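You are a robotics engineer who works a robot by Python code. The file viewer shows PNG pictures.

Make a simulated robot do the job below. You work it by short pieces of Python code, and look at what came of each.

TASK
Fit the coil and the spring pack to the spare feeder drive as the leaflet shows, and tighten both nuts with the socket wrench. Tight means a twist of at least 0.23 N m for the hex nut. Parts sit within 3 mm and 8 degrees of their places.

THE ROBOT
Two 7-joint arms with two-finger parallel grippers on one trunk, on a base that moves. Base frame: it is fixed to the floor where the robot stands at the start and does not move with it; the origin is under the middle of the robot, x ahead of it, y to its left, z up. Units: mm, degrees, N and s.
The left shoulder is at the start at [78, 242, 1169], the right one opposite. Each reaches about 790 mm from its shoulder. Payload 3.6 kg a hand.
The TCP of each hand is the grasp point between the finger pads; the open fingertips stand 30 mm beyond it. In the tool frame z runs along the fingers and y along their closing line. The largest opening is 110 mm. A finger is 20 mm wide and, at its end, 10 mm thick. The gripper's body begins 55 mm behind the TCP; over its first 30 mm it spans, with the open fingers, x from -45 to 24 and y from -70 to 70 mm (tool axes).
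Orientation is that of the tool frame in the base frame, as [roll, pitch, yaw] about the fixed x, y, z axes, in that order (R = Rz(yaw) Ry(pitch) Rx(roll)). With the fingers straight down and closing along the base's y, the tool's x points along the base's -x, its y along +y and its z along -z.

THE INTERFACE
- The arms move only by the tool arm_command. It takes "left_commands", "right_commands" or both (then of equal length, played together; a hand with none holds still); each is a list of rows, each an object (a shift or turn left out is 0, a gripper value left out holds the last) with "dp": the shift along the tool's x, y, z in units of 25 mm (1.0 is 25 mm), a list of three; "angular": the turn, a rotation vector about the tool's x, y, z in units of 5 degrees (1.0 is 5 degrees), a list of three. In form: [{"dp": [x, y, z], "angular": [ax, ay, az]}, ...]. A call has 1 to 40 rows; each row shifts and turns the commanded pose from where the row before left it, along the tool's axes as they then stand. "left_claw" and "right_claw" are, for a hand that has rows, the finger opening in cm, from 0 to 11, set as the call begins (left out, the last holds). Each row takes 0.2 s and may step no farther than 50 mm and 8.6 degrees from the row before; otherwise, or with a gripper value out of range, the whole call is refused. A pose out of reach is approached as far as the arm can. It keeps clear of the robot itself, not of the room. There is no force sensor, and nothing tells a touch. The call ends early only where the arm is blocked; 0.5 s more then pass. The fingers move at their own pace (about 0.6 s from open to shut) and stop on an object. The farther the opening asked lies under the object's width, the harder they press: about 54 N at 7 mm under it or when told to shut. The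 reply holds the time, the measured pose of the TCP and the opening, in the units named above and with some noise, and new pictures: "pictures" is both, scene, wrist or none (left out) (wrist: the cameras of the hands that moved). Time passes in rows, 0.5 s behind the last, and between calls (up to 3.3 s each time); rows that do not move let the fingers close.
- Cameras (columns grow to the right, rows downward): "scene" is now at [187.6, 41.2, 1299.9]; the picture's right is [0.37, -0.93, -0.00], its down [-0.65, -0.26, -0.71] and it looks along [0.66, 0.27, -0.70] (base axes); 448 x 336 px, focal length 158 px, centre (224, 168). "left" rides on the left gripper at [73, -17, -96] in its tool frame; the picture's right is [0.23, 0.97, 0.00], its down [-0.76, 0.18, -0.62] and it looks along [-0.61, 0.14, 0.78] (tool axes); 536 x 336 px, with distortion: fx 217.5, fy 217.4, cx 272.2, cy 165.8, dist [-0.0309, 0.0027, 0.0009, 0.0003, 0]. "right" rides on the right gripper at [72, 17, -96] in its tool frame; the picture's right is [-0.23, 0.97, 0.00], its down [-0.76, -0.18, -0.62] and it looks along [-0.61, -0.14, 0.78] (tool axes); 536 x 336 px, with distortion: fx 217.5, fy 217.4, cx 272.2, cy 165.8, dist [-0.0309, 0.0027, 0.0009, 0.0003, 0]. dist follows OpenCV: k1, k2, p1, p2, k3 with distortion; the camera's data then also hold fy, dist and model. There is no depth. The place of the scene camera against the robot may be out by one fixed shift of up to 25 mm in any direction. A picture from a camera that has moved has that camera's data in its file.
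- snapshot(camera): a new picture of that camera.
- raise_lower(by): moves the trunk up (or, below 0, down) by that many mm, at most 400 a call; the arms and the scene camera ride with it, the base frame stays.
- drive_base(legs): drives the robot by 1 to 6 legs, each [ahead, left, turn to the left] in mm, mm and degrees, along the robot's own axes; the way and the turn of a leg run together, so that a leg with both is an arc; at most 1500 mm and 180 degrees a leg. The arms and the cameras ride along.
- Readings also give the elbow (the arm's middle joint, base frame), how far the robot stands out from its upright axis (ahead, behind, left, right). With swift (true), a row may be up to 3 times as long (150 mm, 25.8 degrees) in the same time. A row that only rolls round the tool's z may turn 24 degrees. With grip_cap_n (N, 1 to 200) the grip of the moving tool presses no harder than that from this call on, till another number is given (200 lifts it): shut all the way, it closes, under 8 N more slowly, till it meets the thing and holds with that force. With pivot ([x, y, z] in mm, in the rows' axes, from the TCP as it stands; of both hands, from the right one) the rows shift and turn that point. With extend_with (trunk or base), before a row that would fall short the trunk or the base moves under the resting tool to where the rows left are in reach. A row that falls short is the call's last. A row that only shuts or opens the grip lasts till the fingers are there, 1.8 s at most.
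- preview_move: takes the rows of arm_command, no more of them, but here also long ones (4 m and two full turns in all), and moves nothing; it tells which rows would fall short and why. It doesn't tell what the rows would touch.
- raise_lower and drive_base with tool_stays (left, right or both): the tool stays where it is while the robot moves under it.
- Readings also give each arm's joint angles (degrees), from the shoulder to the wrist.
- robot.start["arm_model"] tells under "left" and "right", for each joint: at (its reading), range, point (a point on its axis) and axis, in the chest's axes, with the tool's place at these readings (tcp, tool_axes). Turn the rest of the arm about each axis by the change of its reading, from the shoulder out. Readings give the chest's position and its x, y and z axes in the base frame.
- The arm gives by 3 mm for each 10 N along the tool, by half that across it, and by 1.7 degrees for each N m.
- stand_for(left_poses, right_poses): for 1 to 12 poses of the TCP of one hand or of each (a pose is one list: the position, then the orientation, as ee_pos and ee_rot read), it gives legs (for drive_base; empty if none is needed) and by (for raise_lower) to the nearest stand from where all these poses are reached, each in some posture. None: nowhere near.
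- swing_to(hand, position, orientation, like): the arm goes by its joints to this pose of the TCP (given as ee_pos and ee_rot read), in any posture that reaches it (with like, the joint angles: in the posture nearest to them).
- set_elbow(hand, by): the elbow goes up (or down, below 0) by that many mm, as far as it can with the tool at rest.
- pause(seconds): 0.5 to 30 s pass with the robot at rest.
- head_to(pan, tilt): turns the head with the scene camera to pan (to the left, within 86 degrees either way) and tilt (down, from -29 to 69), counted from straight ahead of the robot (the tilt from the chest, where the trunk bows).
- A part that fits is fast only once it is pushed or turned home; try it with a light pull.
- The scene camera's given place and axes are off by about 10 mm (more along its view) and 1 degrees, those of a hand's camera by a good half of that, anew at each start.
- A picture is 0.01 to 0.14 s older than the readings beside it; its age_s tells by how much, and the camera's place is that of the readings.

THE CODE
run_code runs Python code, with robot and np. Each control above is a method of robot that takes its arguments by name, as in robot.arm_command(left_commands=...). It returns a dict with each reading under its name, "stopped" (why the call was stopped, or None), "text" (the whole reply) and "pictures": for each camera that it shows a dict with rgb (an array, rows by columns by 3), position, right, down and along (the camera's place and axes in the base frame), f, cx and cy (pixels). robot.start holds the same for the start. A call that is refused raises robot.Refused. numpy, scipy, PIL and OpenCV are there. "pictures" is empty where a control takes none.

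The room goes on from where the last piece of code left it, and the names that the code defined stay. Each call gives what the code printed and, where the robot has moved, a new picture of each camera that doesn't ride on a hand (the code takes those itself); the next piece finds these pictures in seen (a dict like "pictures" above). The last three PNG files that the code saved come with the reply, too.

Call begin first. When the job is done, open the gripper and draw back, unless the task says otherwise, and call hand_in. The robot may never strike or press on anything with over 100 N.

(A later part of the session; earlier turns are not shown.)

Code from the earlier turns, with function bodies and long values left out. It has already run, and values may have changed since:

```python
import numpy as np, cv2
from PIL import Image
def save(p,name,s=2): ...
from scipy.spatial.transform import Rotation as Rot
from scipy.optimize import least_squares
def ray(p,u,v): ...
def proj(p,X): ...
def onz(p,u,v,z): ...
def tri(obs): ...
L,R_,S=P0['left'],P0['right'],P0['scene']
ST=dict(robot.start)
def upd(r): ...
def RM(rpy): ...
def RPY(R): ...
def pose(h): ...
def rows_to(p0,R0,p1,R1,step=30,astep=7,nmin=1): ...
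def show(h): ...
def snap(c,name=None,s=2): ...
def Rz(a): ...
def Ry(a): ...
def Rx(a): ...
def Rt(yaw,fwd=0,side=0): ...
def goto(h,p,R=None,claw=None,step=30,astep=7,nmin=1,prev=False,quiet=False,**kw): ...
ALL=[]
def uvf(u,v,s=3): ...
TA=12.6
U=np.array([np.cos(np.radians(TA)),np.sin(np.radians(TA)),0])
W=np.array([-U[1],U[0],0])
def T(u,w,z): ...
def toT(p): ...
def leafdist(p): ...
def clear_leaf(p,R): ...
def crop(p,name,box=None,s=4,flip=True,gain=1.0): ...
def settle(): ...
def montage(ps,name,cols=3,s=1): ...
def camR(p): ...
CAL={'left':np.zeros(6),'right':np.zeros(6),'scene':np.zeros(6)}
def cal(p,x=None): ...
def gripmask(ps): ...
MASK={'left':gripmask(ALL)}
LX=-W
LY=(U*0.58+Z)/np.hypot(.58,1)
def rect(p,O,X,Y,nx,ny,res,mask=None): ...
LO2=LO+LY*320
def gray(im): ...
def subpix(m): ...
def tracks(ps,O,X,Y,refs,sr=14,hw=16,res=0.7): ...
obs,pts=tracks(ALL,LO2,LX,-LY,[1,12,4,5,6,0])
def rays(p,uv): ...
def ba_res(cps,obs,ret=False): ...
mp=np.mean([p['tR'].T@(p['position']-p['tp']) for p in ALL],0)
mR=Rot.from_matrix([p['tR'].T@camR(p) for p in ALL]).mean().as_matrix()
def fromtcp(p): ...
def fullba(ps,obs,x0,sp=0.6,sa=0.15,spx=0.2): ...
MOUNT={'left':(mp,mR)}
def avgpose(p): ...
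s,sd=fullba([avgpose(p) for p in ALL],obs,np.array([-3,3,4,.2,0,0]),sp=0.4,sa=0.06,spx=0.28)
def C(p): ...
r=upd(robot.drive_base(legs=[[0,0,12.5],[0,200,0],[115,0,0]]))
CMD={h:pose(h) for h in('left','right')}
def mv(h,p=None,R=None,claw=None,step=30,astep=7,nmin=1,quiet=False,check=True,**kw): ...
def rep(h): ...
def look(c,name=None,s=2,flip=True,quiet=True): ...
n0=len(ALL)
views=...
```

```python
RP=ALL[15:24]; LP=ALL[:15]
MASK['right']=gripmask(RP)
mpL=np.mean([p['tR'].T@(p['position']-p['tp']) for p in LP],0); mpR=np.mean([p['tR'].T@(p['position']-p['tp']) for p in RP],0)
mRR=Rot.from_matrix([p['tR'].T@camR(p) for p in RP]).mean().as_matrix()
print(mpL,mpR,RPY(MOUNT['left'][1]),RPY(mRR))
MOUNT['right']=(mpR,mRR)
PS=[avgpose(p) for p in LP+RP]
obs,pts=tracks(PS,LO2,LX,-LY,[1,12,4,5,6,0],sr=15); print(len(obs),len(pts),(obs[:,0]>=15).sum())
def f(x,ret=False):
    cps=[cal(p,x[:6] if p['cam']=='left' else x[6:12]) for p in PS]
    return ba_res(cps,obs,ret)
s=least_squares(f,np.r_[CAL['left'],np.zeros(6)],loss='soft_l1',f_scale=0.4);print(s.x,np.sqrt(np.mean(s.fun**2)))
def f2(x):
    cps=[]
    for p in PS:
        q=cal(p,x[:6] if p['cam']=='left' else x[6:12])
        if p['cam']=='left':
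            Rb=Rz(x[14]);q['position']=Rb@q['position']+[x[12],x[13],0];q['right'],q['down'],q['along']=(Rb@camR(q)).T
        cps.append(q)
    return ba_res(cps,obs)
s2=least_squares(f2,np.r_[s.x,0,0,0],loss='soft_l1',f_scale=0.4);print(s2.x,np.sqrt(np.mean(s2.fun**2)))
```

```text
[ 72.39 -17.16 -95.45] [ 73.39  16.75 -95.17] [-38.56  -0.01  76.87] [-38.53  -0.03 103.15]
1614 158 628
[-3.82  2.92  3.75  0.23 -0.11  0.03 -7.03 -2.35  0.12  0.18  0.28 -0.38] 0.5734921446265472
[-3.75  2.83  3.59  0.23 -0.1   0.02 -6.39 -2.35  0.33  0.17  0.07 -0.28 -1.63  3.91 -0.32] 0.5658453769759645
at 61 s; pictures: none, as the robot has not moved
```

```python
CAL['right']=s2.x[6:12].copy()
def grip(h,mm,**kw):
    r=upd(robot.arm_command(**{h+'_commands':[{'dp':[0,0,0]}]*2,h+'_claw':mm/10},**kw)); 
    upd(robot.pause(seconds=0.8)); print(h,'grip',ST[h+'_grip_width'])
    return ST[h+'_grip_width']
mv('right',T(660,60,1120),Rt(TA-20,45))
FR=[]
for g in [110,70,35,0]:
    grip('right',g); FR.append(look('right'))
grip('right',110)
def tpt(p,q):
    p=avgpose(p); mp,mR=MOUNT[p['cam']]; Rt_=camR(p)@mR.T; return p['position']-Rt_@mp+np.atleast_2d(q)@Rt_.T
def draw(p,name,segs=(),pts=(),box=None,s=4,flip=True,gain=1.0,ret=False):
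    q=C(p); a=np.clip(p['rgb'].astype(float)*gain,0,255).astype(np.uint8)
    u0,v0,u1,v1=box if box is not None else (0,0,a.shape[1],a.shape[0])
    u0=max(u0,0);v0=max(v0,0)
    a=np.ascontiguousarray(cv2.resize(a[v0:v1,u0:u1],None,fx=s,fy=s,interpolation=cv2.INTER_CUBIC))
    def px(X): return np.round(((proj(q,X)-[u0,v0]+0.5)*s-0.5)*16).astype(np.int32)
    for sg in segs: cv2.polylines(a,[px(sg)],False,(255,0,255),1,cv2.LINE_AA,4)
    for P in pts: cv2.circle(a,tuple(px(P)[0].tolist()),32,(0,255,255),1,cv2.LINE_AA,4)
    if flip: a=np.ascontiguousarray(a[::-1,::-1])
    if ret: return a
    Image.fromarray(a).save(name)
def fingers(p,g):
    sg=[]
    for s_ in(-1,1):
        y=s_*g/2
        sg.append(tpt(p,[[10,y,-30],[10,y,30],[-10,y,30],[-10,y,-30]]));sg.append(tpt(p,[[10,y,30],[10,y+s_*10,30],[10,y+s_*10,10]]))
    return sg
ims=[draw(p,None,fingers(p,p['grip']),box=(150,80,430,220),s=5,gain=1.6,ret=True) for p in FR]
Image.fromarray(np.vstack(ims[:2])).save('a.png');Image.fromarray(np.vstack(ims[2:])).save('b.png')
```

```text
right T [ 659.9    60.09 1119.2 ] err [-0.1   0.09 -0.8 ] ang [-0.2  -0.14  0.26] grip 110.0 J [ 146   20 -128  113 -125   81  -94]
right grip 110.0
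pic 24 right
right grip 70.3
pic 25 right
right grip 35.1
pic 26 right
right grip 0.3
pic 27 right
right grip 110.0
at 72 s; pictures: scene, a.png, b.png
```

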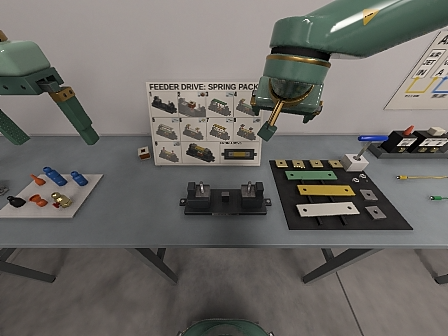

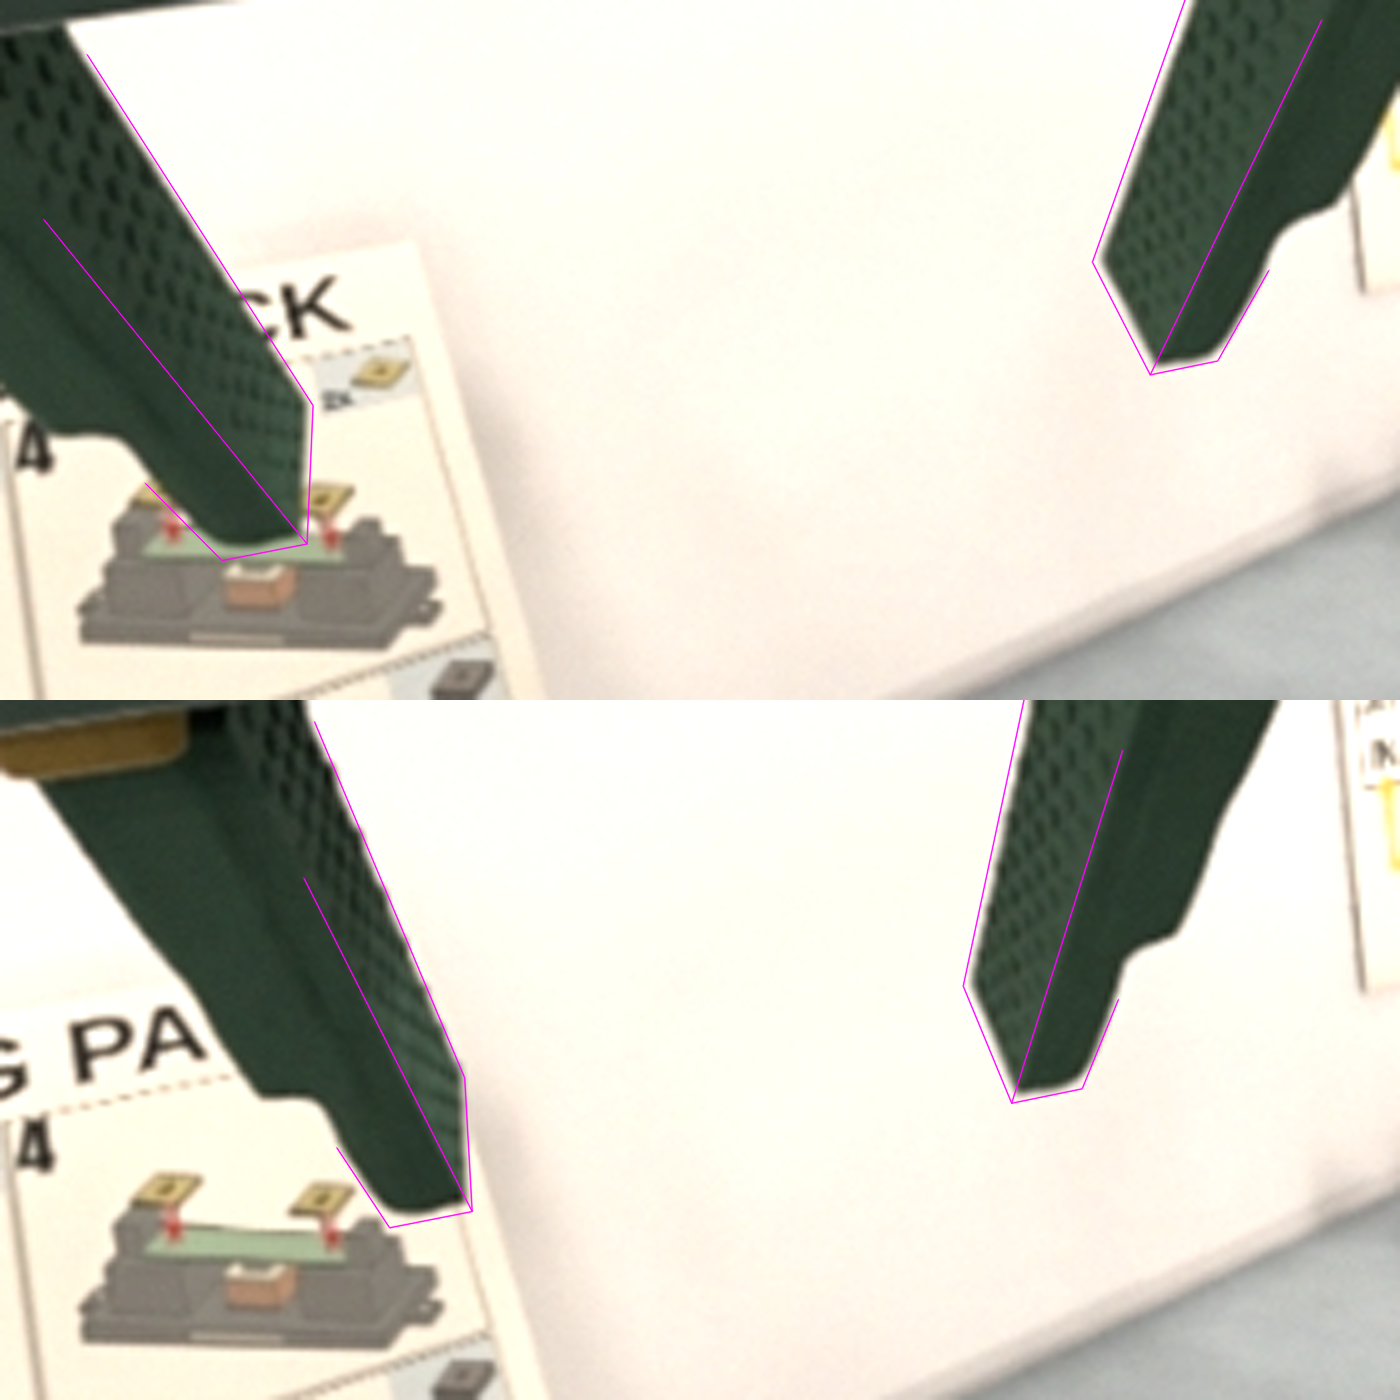

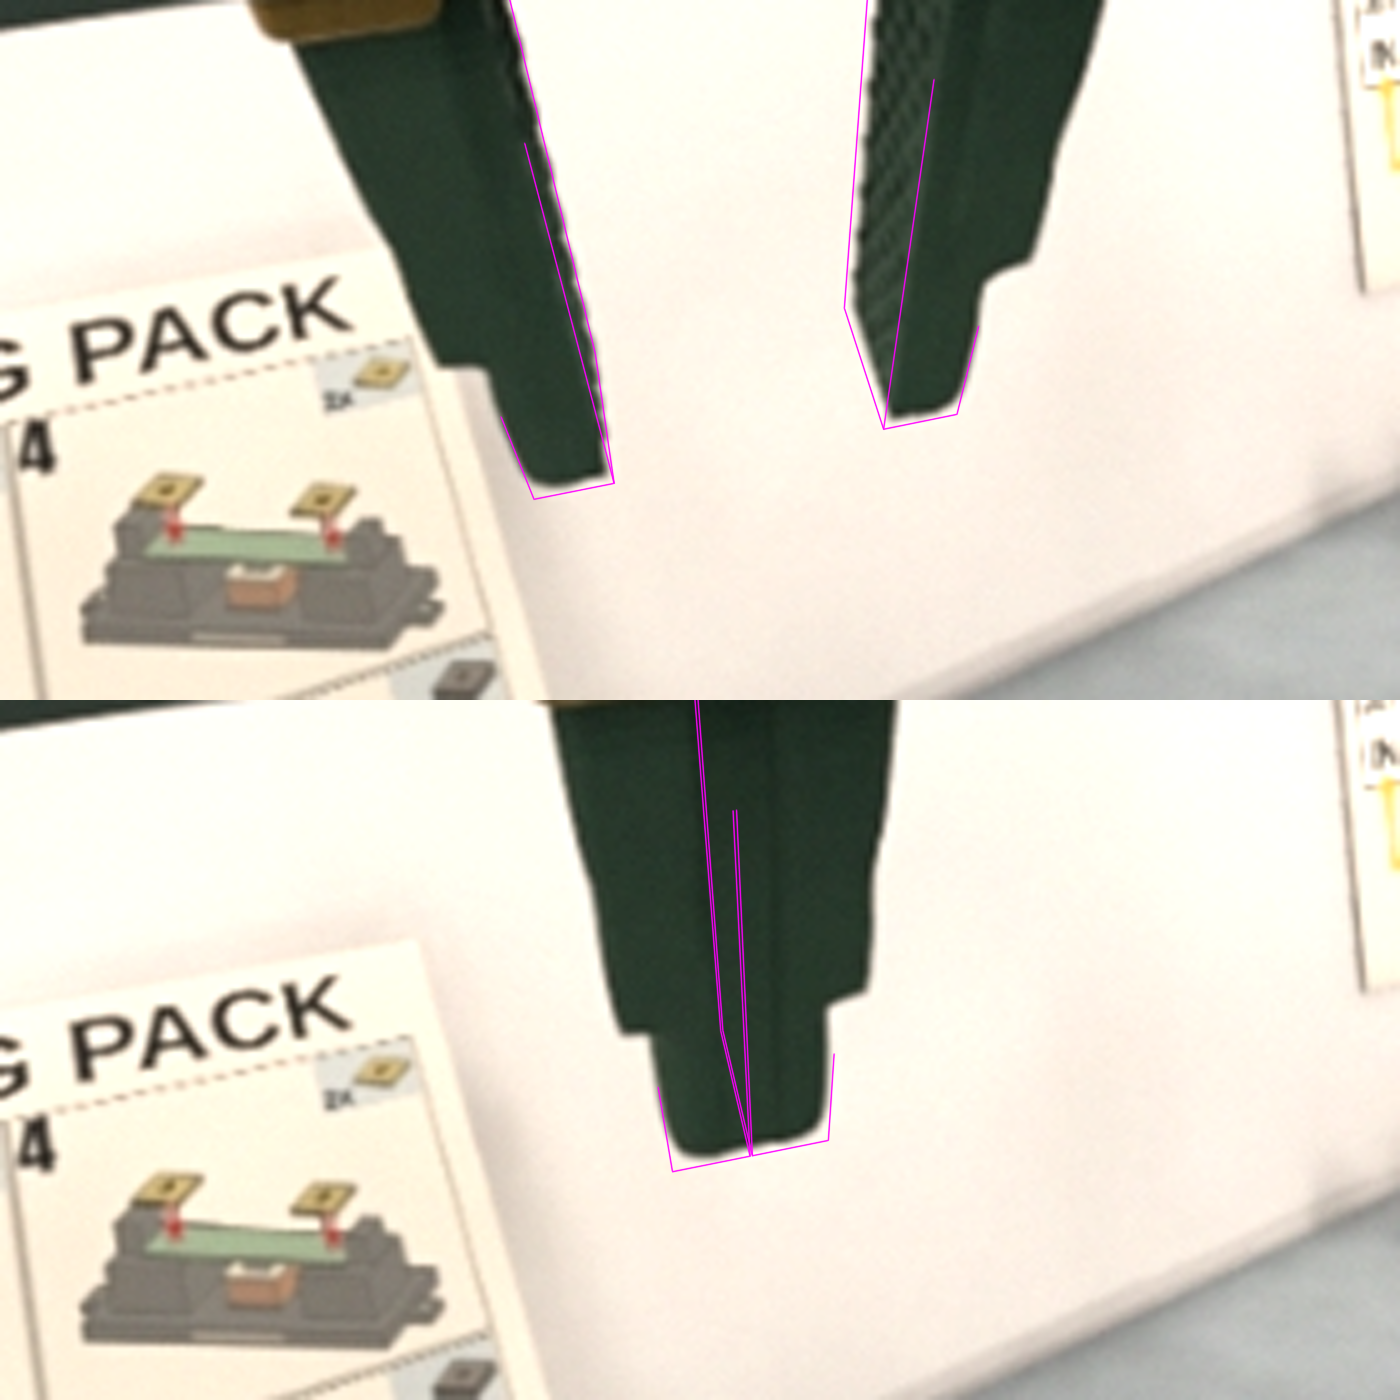

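```python
n0=len(ALL)
for p,R in [(T(640,-100,1060),Rt(TA,-15)),(T(700,-110,990),Rt(TA,-12)),(T(620,-130,990),Rt(TA,-12)),(T(650,-110,1000),Rt(TA-90,-10)),(T(630,-220,1000),Rt(TA-90,-5))]:
    mv('right',p,R); settle(); q=look('right')
crop(ALL[n0],'a.png',None,3);crop(ALL[n0+1],'b.png',None,3);crop(ALL[n0+4],'c.png',None,3)
```

```text
Traceback (most recent call last):
  File "code21", line 4, in <module>
    mv('right',p,R); settle(); q=look('right')
    ~~^^^^^^^^^^^^^
  File "code18", line 10, in mv
    if 'every row is in reach' not in r['text']: raise RuntimeError(r['text'])
                                                 ^^^^^^^^^^^^^^^^^^^^^^^^^^^^^
RuntimeError: right hand would fall short: row 8, 9 (row 8: joint 7 at its end (1 is at the shoulder); short by 7.0 mm and 3.0 degrees; another posture of the arm reaches the last pose; with extend_with the robot looks for a place from which the rows are in reach)
at 72 s; pictures: scene
```

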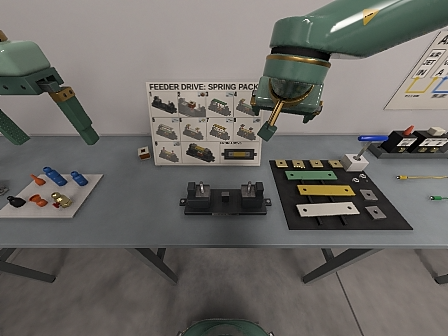

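```python
n0=len(ALL)
for p,R in [(T(640,-60,1070),Rt(TA-90,-10)),(T(720,-110,990),Rt(TA-90,-10)),(T(640,-120,990),Rt(TA-90,-10)),(T(600,-220,990),Rt(TA-90,-5)),(T(620,-200,1000),Rt(TA-45,0))]:
    try:
        mv('right',p,R); settle(); q=look('right')
    except RuntimeError as e: print(e)
crop(ALL[n0],'a.png',None,3);crop(ALL[n0+1],'b.png',None,3);crop(ALL[-1],'c.png',None,3)
```

```text
right T [ 640.66  -58.98 1067.9 ] err [ 0.66  1.02 -2.1 ] ang [-0.   -0.1  -0.12] grip 110.0 J [ 131   46 -120   92  -88   92  -80]
pic 28 right
right T [ 719.5 -109.7  989.2] err [-0.5  0.3 -0.8] ang [-0.1 -0.   0.1] grip 110.0 J [ 116   38 -121   65  -86   89  -98]
pic 29 right
right T [ 639.03 -120.4   989.  ] err [-0.97 -0.4  -1.  ] ang [-0.2  -0.2   0.07] grip 110.0 J [ 123   54 -123   92  -92   85  -85]
pic 30 right
right T [ 599.04 -221.82  989.4 ] err [-0.96 -1.82 -0.6 ] ang [ 0.2  -0.1   0.19] grip 110.0 J [ 127   67 -124   94 -104   94  -97]
pic 31 right
right T [ 620.09 -200.09 1000.  ] err [ 0.09 -0.09  0.  ] ang [0.14 0.14 0.3 ] grip 110.0 J [ 128   60 -125   92 -105   95 -138]
pic 32 right
at 83 s; pictures: scene, a.png, b.png, c.png
```

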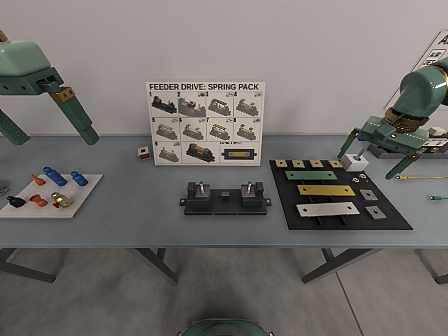

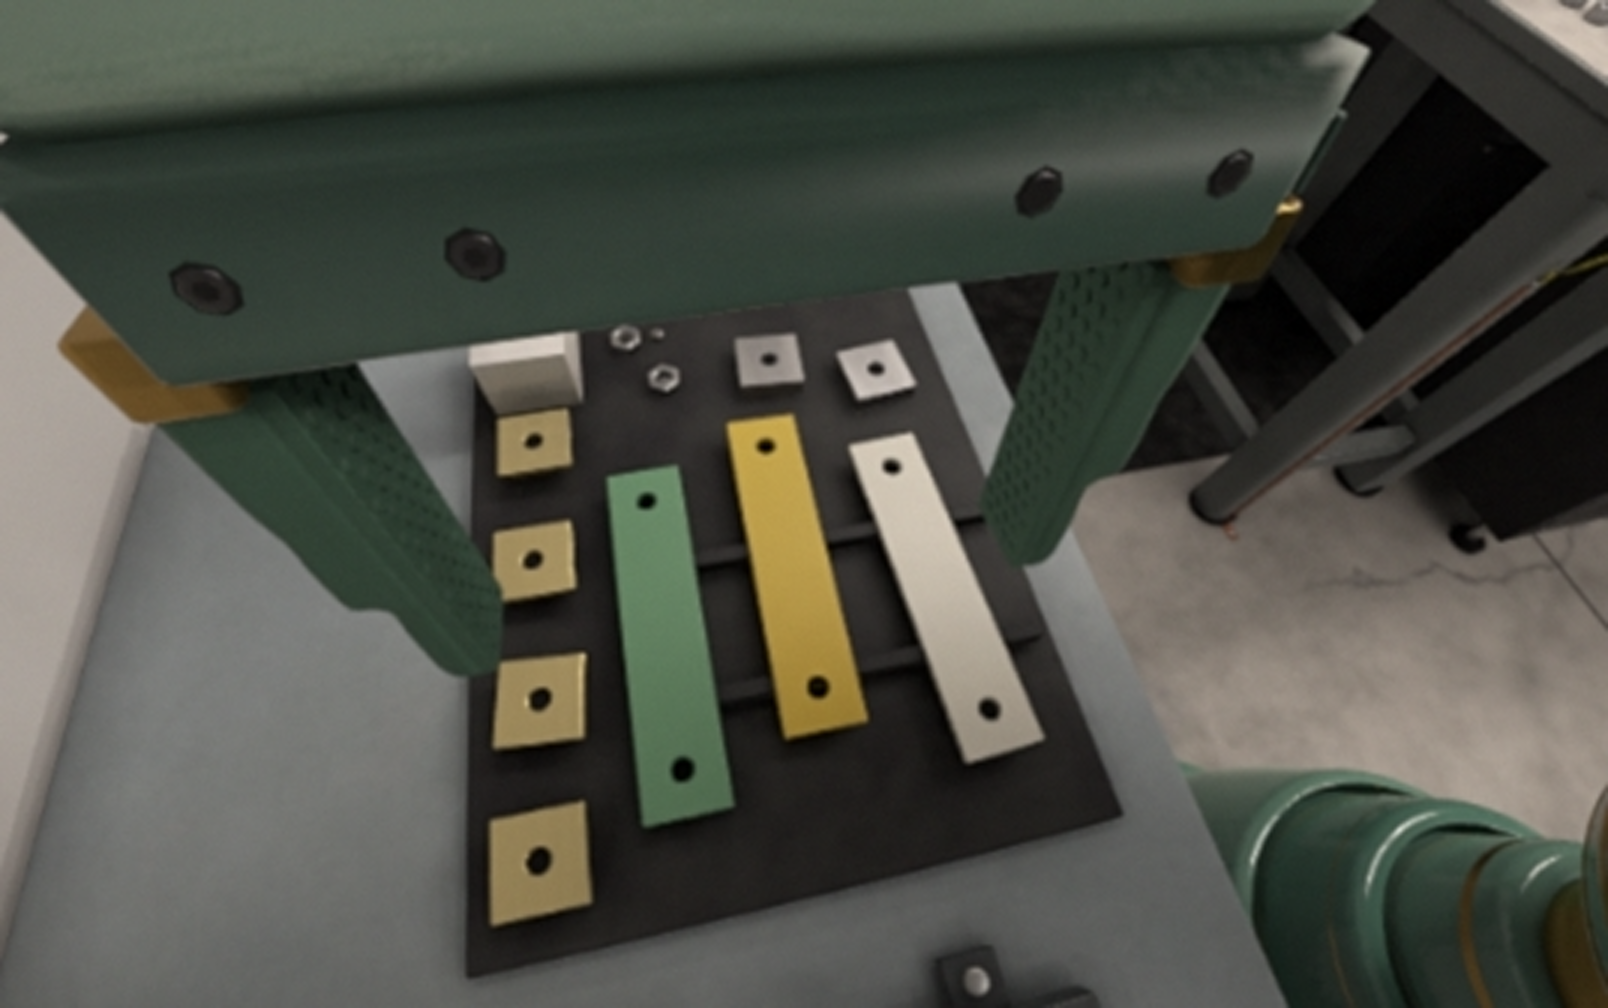

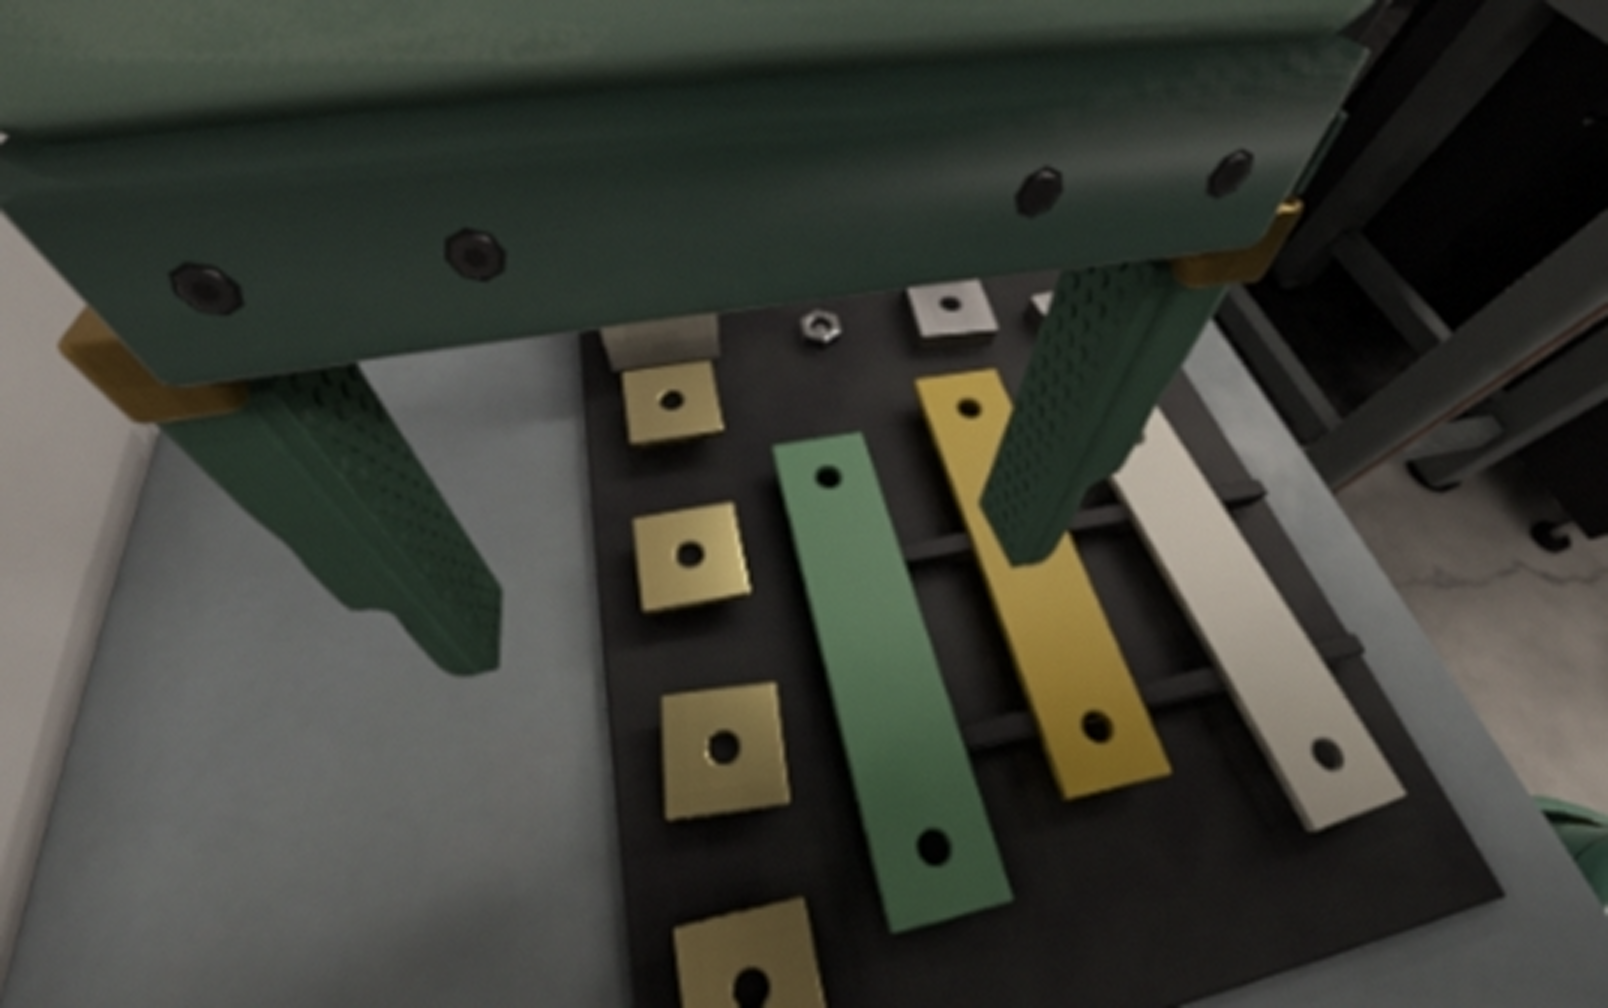

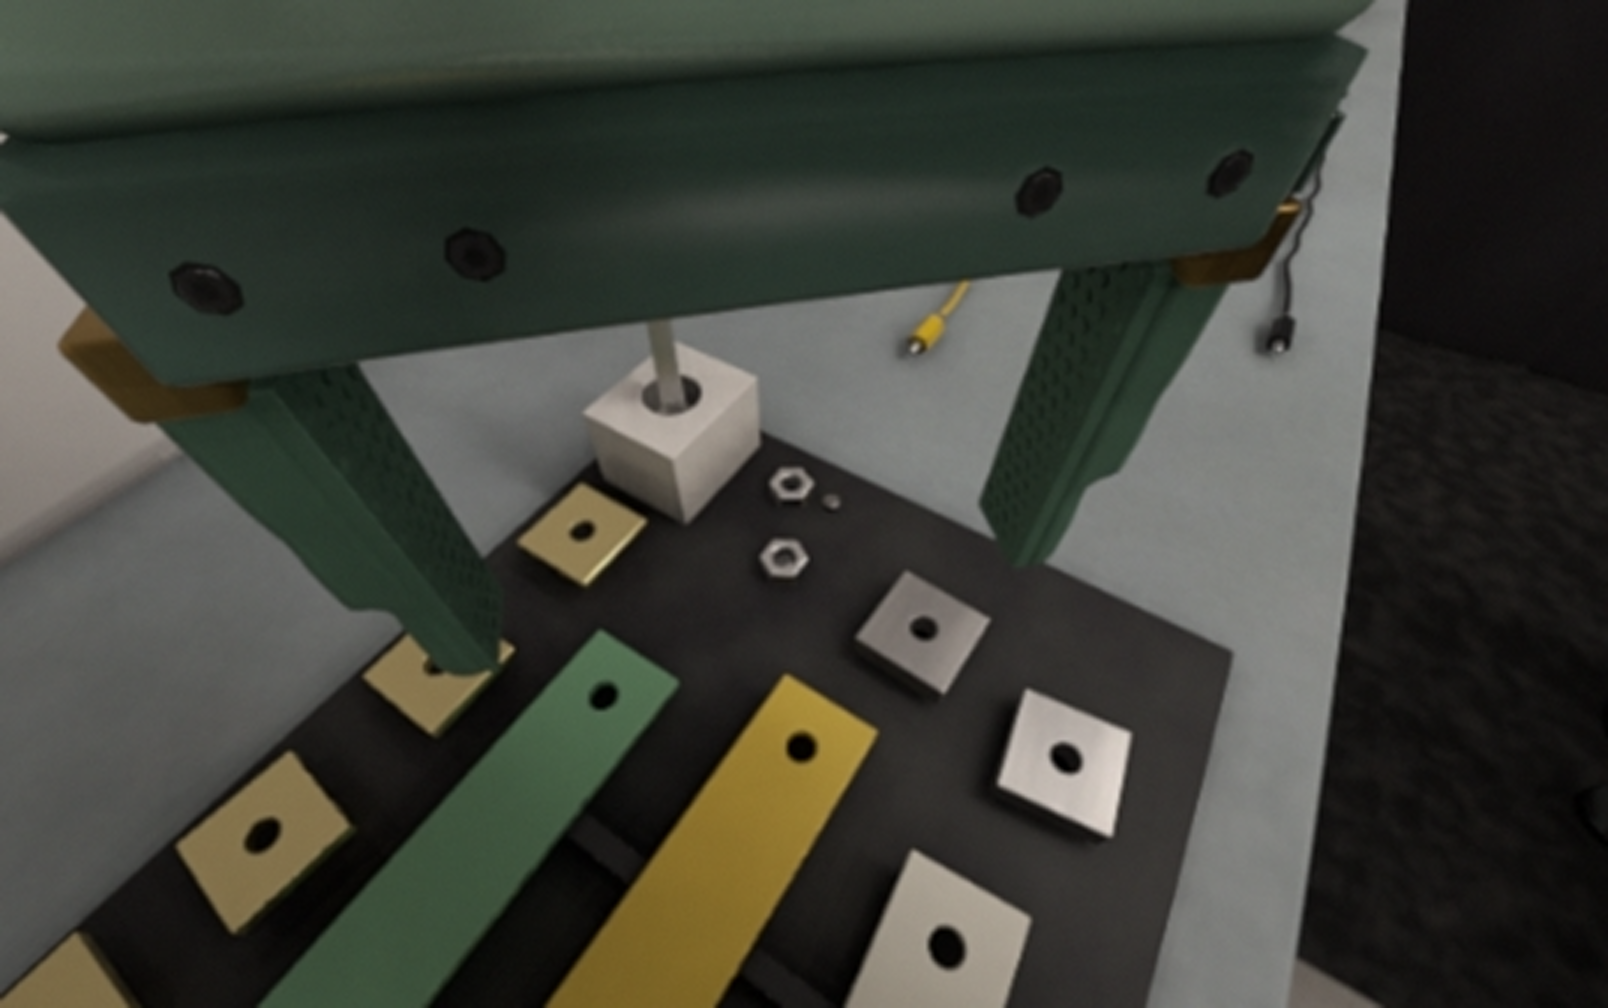

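```python
n1=len(ALL)
for p,R in [(T(620,-130,1020),Rt(TA-135,-5)),(T(640,-110,1000),Rt(TA-180,-5)),(T(660,-90,1000),Rt(TA-225,-5)),(T(670,-60,1000),Rt(TA-270,-5)),(T(640,-100,1070),Rt(TA-270,-12))]:
    try:
        mv('right',p,R); settle(); q=look('right')
    except RuntimeError as e: print(e)
montage(ALL[n0:],'a.png')
def ortho(p,uc,wc,z,hu,hw,res=0.25,mask=False):
    # picture: up = +u, left = +w
    q=C(p) if isinstance(p,int) or 'done' not in p else p
    O=T(uc+hu,wc+hw,z)
    im,ok=rect(q,O,-W,-U,int(round(2*hw/res))+1,int(round(2*hu/res))+1,res,MASK.get(q['cam']) if mask else None)
    return (im,ok) if mask else im
im=ortho(28,650,-130,872,150,190,0.3);Image.fromarray(im).save('b.png')
```

```text
right T [ 621.06 -131.55 1018.8 ] err [ 1.06 -1.55 -1.2 ] ang [ 0.    0.14 -0.29] grip 110.0 J [ 123   59 -114  100 -107   95  -36]
pic 33 right
right T [ 640.28 -111.56  999.7 ] err [ 0.28 -1.56 -0.3 ] ang [ 0.3   0.1  -0.17] grip 110.0 J [ 115   53 -110   97 -112   93   14]
pic 34 right
right T [659.29 -89.78 997.5 ] err [-0.71  0.22 -2.5 ] ang [-0.14 -0.   -0.11] grip 110.0 J [ 112   47 -106   91 -117  100   58]
pic 35 right
right T [670.69 -61.69 999.5 ] err [ 0.69 -1.69 -0.5 ] ang [-0.   0.  -0.1] grip 110.0 J [ 108   40 -102   85 -120  107  100]
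pic 36 right
right T [ 639.31  -99.87 1069.4 ] err [-0.69  0.13 -0.6 ] ang [0.  0.  0.1] grip 110.0 J [ 121   45 -108   93 -124  119   94]
pic 37 right
at 96 s; pictures: scene, a.png, b.png
```

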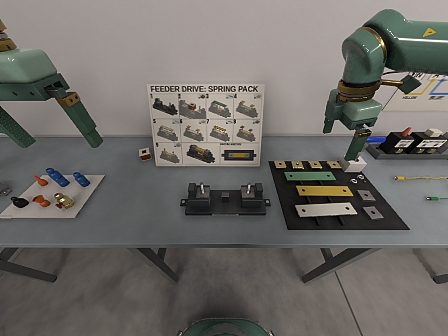

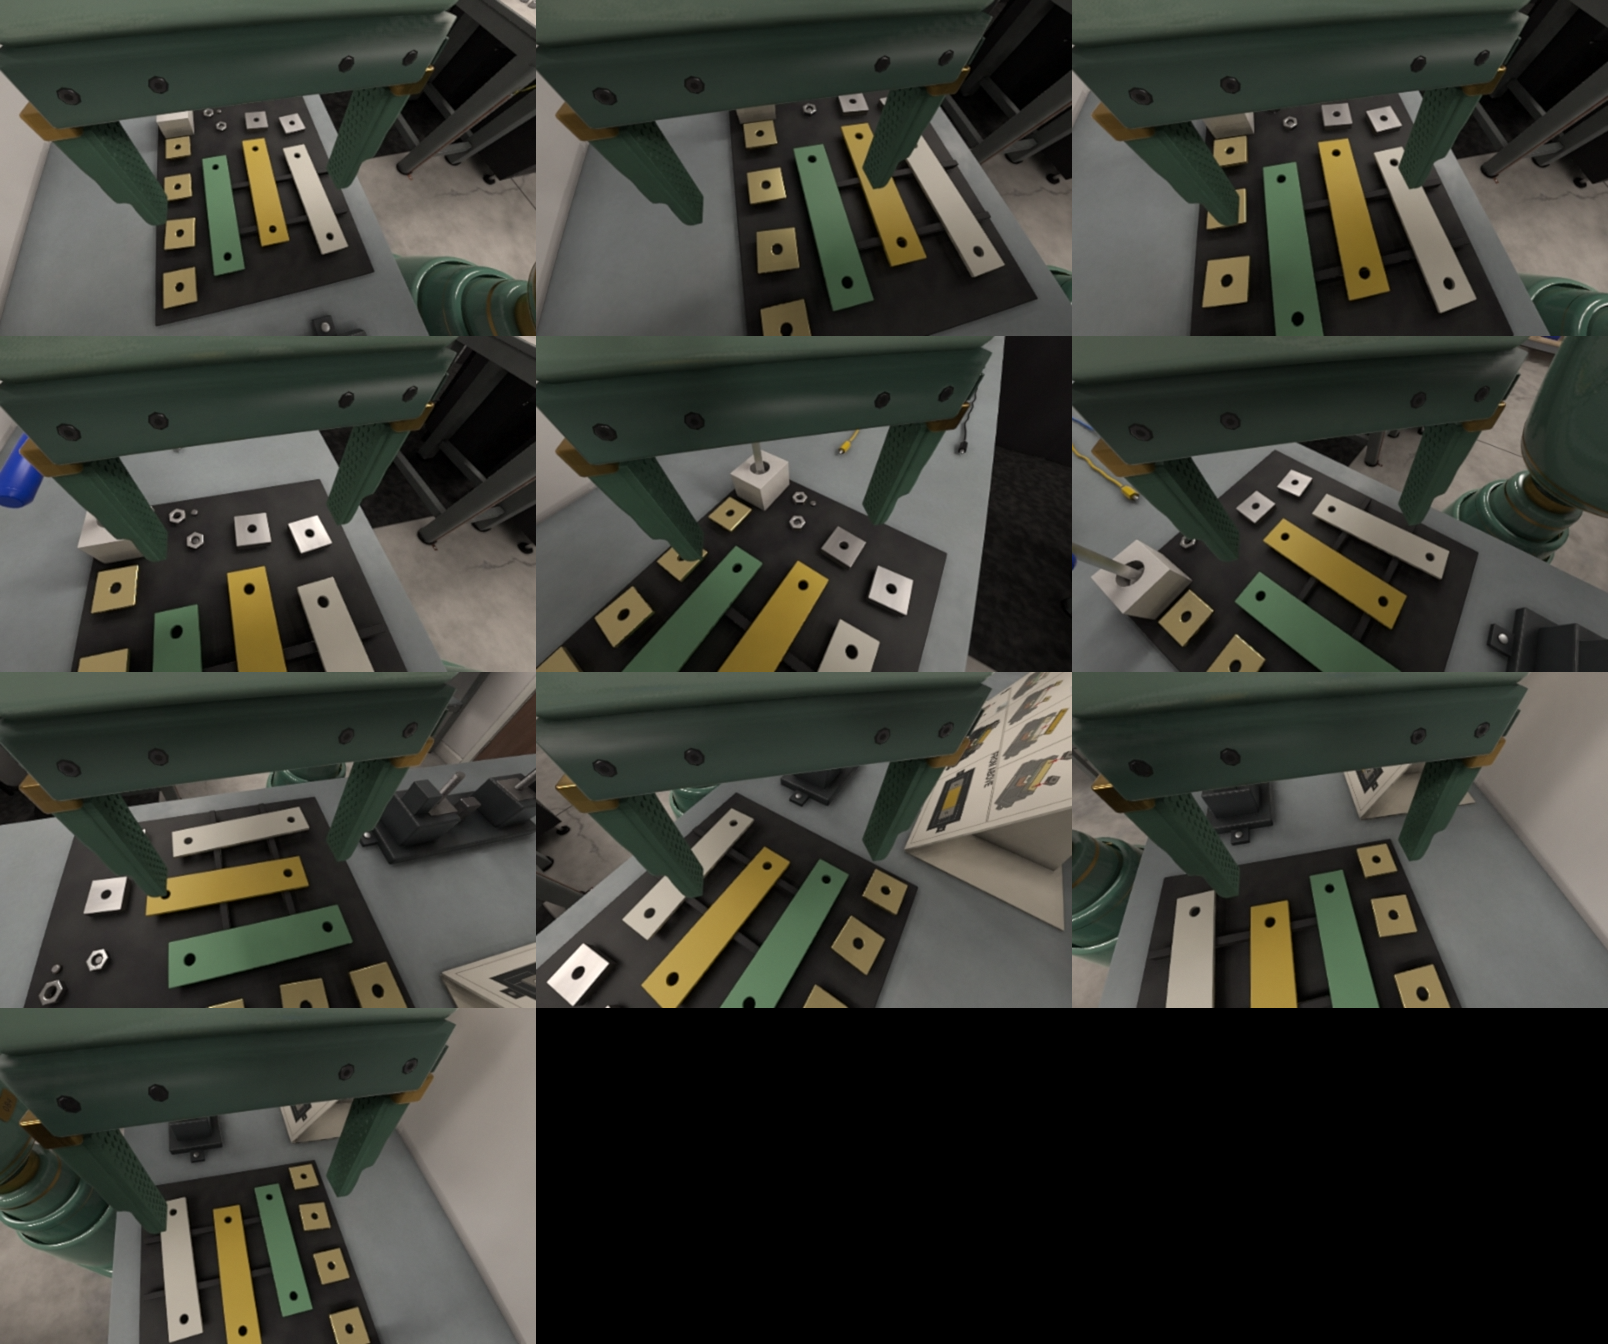

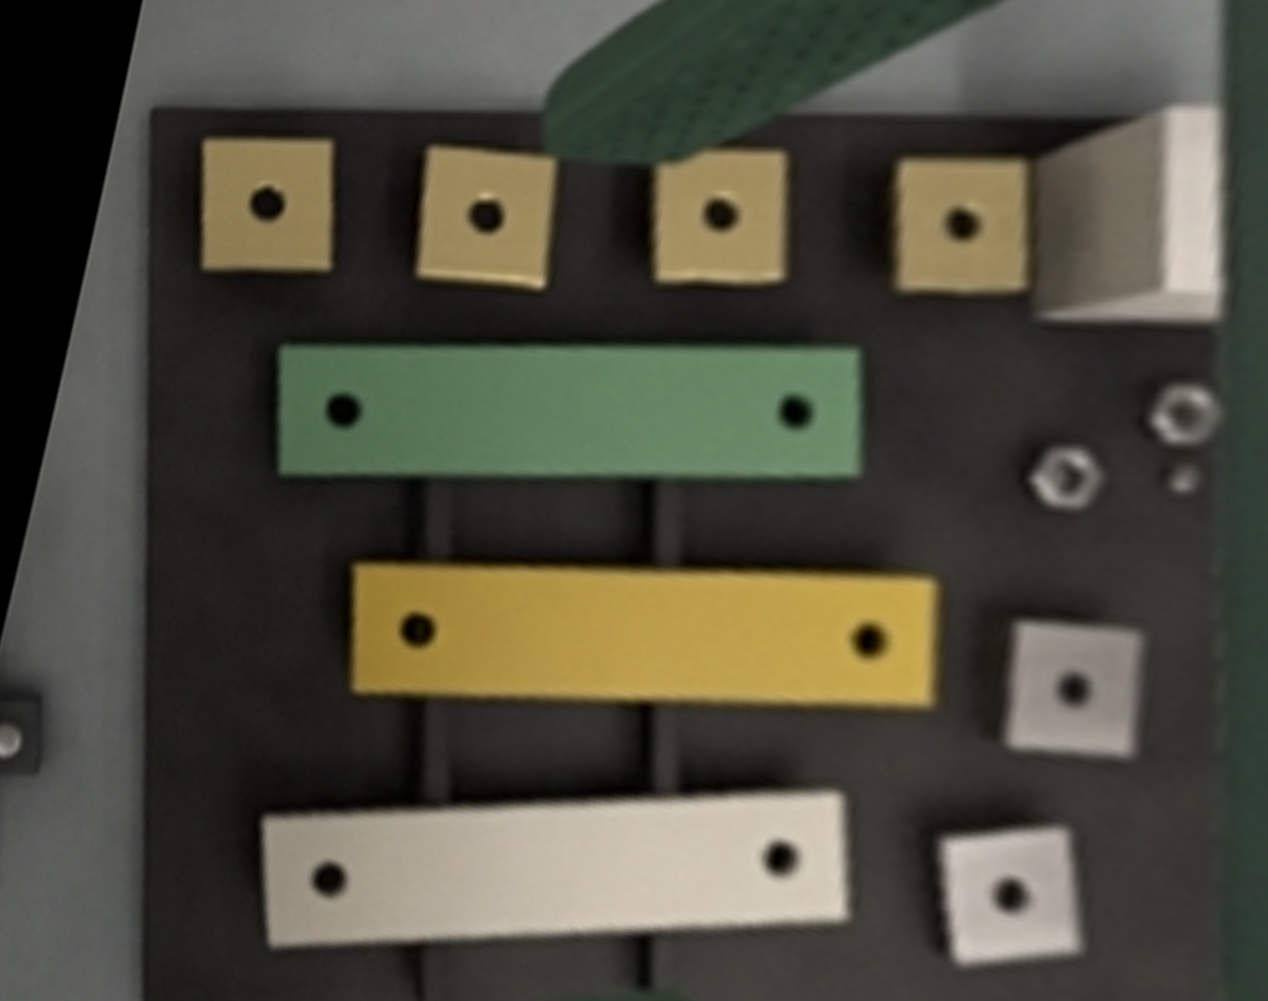

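```python
HN=['s1','s2','s3','s4','gL','gR','yL','yR','wL','wR','p1','p2']
HP=[(267,204),(486,215),(720,214),(962,223),(343,410),(795,411),(418,630),(869,640),(329,878),(780,858),(1074,689),(1010,895)]
H0={n:T(800-.3*y,60-.3*x,872) for n,(x,y) in zip(HN,HP)}
def hole(p,X,r=13,res=0.25,dbg=None):
    t=toT(X); im,ok=ortho(p,t[0],t[1],t[2],r,r,res,True)
    if ok.mean()<0.98: return None
    g=im.astype(float).sum(2); n=g.shape[0]
    bg=np.percentile(g,60); lo=np.percentile(g,2)
    if bg-lo<90: return None
    m=(g<(bg+lo)/2).astype(np.uint8); k,lab,stats,cen=cv2.connectedComponentsWithStats(m)
    best=None
    for i in range(1,k):
        x,y,w,h,a=stats[i]
        if x==0 or y==0 or x+w==n or y+h==n: continue
        d=2*np.sqrt(a/np.pi)*res
        if 6<d<13 and(best is None or a>best[0]): best=(a,i,d)
    if best is None: return None
    cx,cy=cen[best[1]]
    P=T(t[0]+r-cy*res,t[1]+r-cx*res,t[2])
    return P,best[2]
MP=ALL[28:38]
for it in range(2):
    ob=[]
    for k,n in enumerate(HN):
        o=[];ds=[]
        for j,p in enumerate(MP):
            h=hole(p,H0[n])
            if h is None: continue
            uv=proj(C(p),h[0])[0]; o.append((C(p),*uv)); ob.append((j,k,*uv)); ds.append(h[1])
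        X,res=tri(o); H0[n]=X
        if it: print(n,toT(X),res,np.round(np.median(ds),1))
ob=np.array(ob)
```

```text
s1 [738.35 -20.05 873.93] [0.1, 1.0, 0.7, 0.5] 9.8
s2 [734.89 -85.8  873.82] [0.5, 0.4, 0.2, 1.1, 0.9, 0.7, 0.8] 10.1
s3 [ 735.36 -154.86  874.44] [0.4, 0.7, 0.4] 9.6
s4 [ 732.24 -228.1   873.52] [0.6, 0.3, 0.9, 0.9, 0.6, 1.4] 9.8
gL [677.09 -43.18 872.23] [0.4, 0.8, 1.0, 0.6, 0.7, 0.9] 9.9
gR [ 676.47 -179.17  872.06] [0.6, 0.7, 0.3, 0.7, 0.9, 0.7, 0.9, 1.5] 10.0
yL [611.43 -65.61 872.63] [0.6, 0.8, 0.4, 0.8, 0.9, 0.3, 0.7, 0.9] 10.2
yR [ 607.84 -201.68  871.62] [0.7, 0.3, 0.6, 0.9, 0.6, 0.6] 10.0
wL [536.1  -39.13 871.63] [0.5, 0.5, 0.2, 0.5, 0.8, 0.2, 1.0] 10.0
wR [ 542.64 -174.45  872.5 ] [0.6, 1.2, 0.3, 0.8, 0.1, 1.2] 10.1
p1 [ 592.56 -266.25  869.34] [0.4, 0.4, 0.8, 0.2] 10.2
p2 [ 530.64 -247.08  869.6 ] [0.3, 0.5, 0.8] 10.4
at 96 s; pictures: none, as the robot has not moved
```

```python
oR=obs[obs[:,0]>=15].copy(); oR[:,0]-=15
def compact(o,minn=2):
    ks,cnt=np.unique(o[:,1],return_counts=True); keep=ks[cnt>=minn]; o=o[np.isin(o[:,1],keep)].copy(); o[:,1]=np.searchsorted(keep,o[:,1]); return o
oR=compact(oR,3); ob2=ob.copy(); ob2[:,0]+=9; ob2[:,1]+=oR[:,1].max()+1
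oo=np.vstack([oR,ob2])
s,sd=fullba([avgpose(p) for p in RP+MP],oo,CAL['right'],sp=0.4,sa=0.06,spx=0.28); print(CAL['right']);print(s.x[:6],sd, s.x[6:].reshape(-1,6).std(0))
CAL['right']=s.x[:6].copy()
for k,n in enumerate(HN):
    X,res=tri([(C(MP[int(o[0])]),o[2],o[3]) for o in ob if o[1]==k]); H0[n]=X; print(n,toT(X),res)
# fingers in the tool frame, by the fitted camera
ims=[draw(p,None,fingers(p,p['grip']),box=(150,80,430,220),s=5,gain=1.0,ret=True) for p in FR]
Image.fromarray(np.vstack([ims[0],ims[2]])).save('a.png')
```

```text
[-6.39 -2.35  0.33  0.17  0.07 -0.28]
[-6.41 -3.31 -0.14  0.09  0.08 -0.31] [0.36 0.54 0.77 0.06 0.08 0.09] [0.32 0.38 0.31 0.03 0.03 0.03]
s1 [739.08 -19.48 871.63] [0.1, 0.9, 0.7, 0.5]
s2 [735.5  -85.54 871.87] [0.3, 0.1, 0.3, 0.3, 0.9, 0.5, 0.5]
s3 [ 735.9  -155.27  872.42] [0.2, 0.4, 0.2]
s4 [ 732.95 -228.31  872.17] [0.4, 0.3, 0.4, 0.6, 0.4, 0.7]
gL [677.21 -42.75 870.03] [0.3, 0.2, 0.7, 0.6, 0.5, 0.8]
gR [ 676.79 -179.17  870.84] [0.5, 0.3, 0.4, 0.1, 0.5, 0.4, 0.9, 0.8]
yL [611.05 -65.3  870.39] [0.4, 0.2, 0.3, 0.3, 0.8, 0.5, 0.4, 0.7]
yR [ 607.86 -201.85  870.25] [0.4, 0.2, 0.2, 0.4, 0.3, 0.3]
wL [535.13 -38.63 869.68] [0.5, 0.1, 0.3, 0.1, 0.7, 0.5, 0.4]
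wR [ 542.22 -174.84  870.91] [0.5, 0.3, 0.4, 0.9, 0.5, 0.8]
p1 [ 592.52 -267.01  867.4 ] [0.2, 0.2, 0.6, 0.5]
p2 [ 529.83 -247.9   867.28] [0.2, 0.3, 0.1]
at 96 s; pictures: a.png
```

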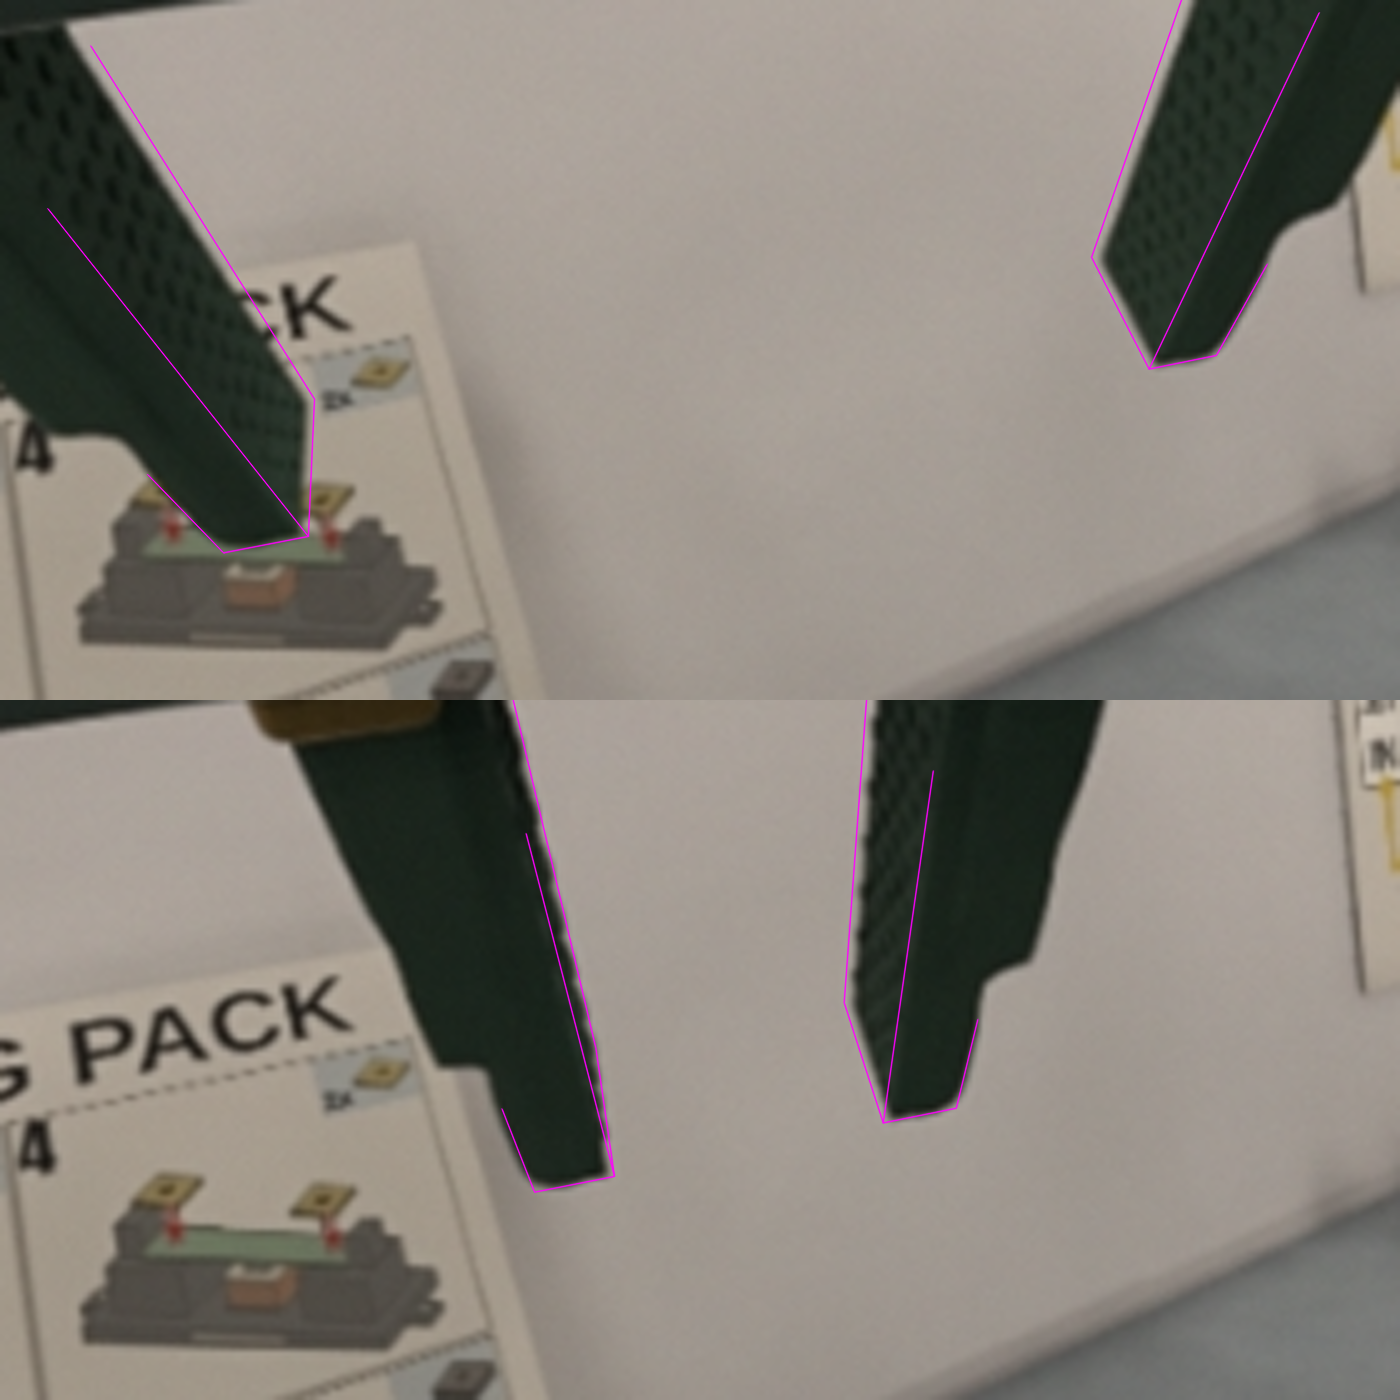

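```python
n2=len(ALL)
for p,R in [(T(590,170,1060),Rt(TA-270,0)),(T(580,190,1030),Rt(TA-225,0)),(T(560,200,1040),Rt(TA-180,0)),(T(570,220,1030),Rt(TA-135,0)),(T(580,230,1060),Rt(TA-90,0)),(T(580,220,1030),Rt(TA-45,0)),(T(570,200,1030),Rt(TA,5))]:
    try:
        mv('right',p,R); settle(); q=look('right')
    except RuntimeError as e: print(e)
montage(ALL[n2:],'a.png'); crop(ALL[-1],'b.png',None,3,gain=1.3)
```

```text
right T [ 593.38  168.21 1057.7 ] err [ 3.38 -1.79 -2.3 ] ang [-0.2  0.1  0.2] grip 110.0 J [ 109   16  -89   91 -118  114  128]
pic 38 right
right T [ 579.73  190.11 1027.4 ] err [-0.27  0.11 -2.6 ] ang [-0.14  0.28  0.1 ] grip 110.0 J [ 110   13  -93   93 -114  108   90]
pic 39 right
right T [ 559.95  199.25 1039.8 ] err [-0.05 -0.75 -0.2 ] ang [-0.   0.2  0.2] grip 110.0 J [ 114   12  -96   96 -109  104   49]
pic 40 right
right T [ 570.06  219.74 1029.6 ] err [ 0.06 -0.26 -0.4 ] ang [-0.07  0.21  0.1 ] grip 110.0 J [ 115    8  -99   91 -105  100    4]
pic 41 right
right T [ 578.64  229.7  1060.3 ] err [-1.36 -0.3   0.3 ] ang [0.2 0.2 0.4] grip 110.0 J [ 120    5 -100   85 -100  101  -45]
pic 42 right
right T [ 580.3   220.62 1029.5 ] err [ 0.3   0.62 -0.5 ] ang [0.21 0.07 0.2 ] grip 110.0 J [ 118    7 -104   89  -99   95  -86]
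pic 43 right
right T [ 568.44  200.12 1030.  ] err [-1.56  0.12  0.  ] ang [ 0.1  -0.    0.01] grip 110.0 J [ 121   11 -106   98 -101   90 -124]
pic 44 right
at 113 s; pictures: scene, a.png, b.png
```

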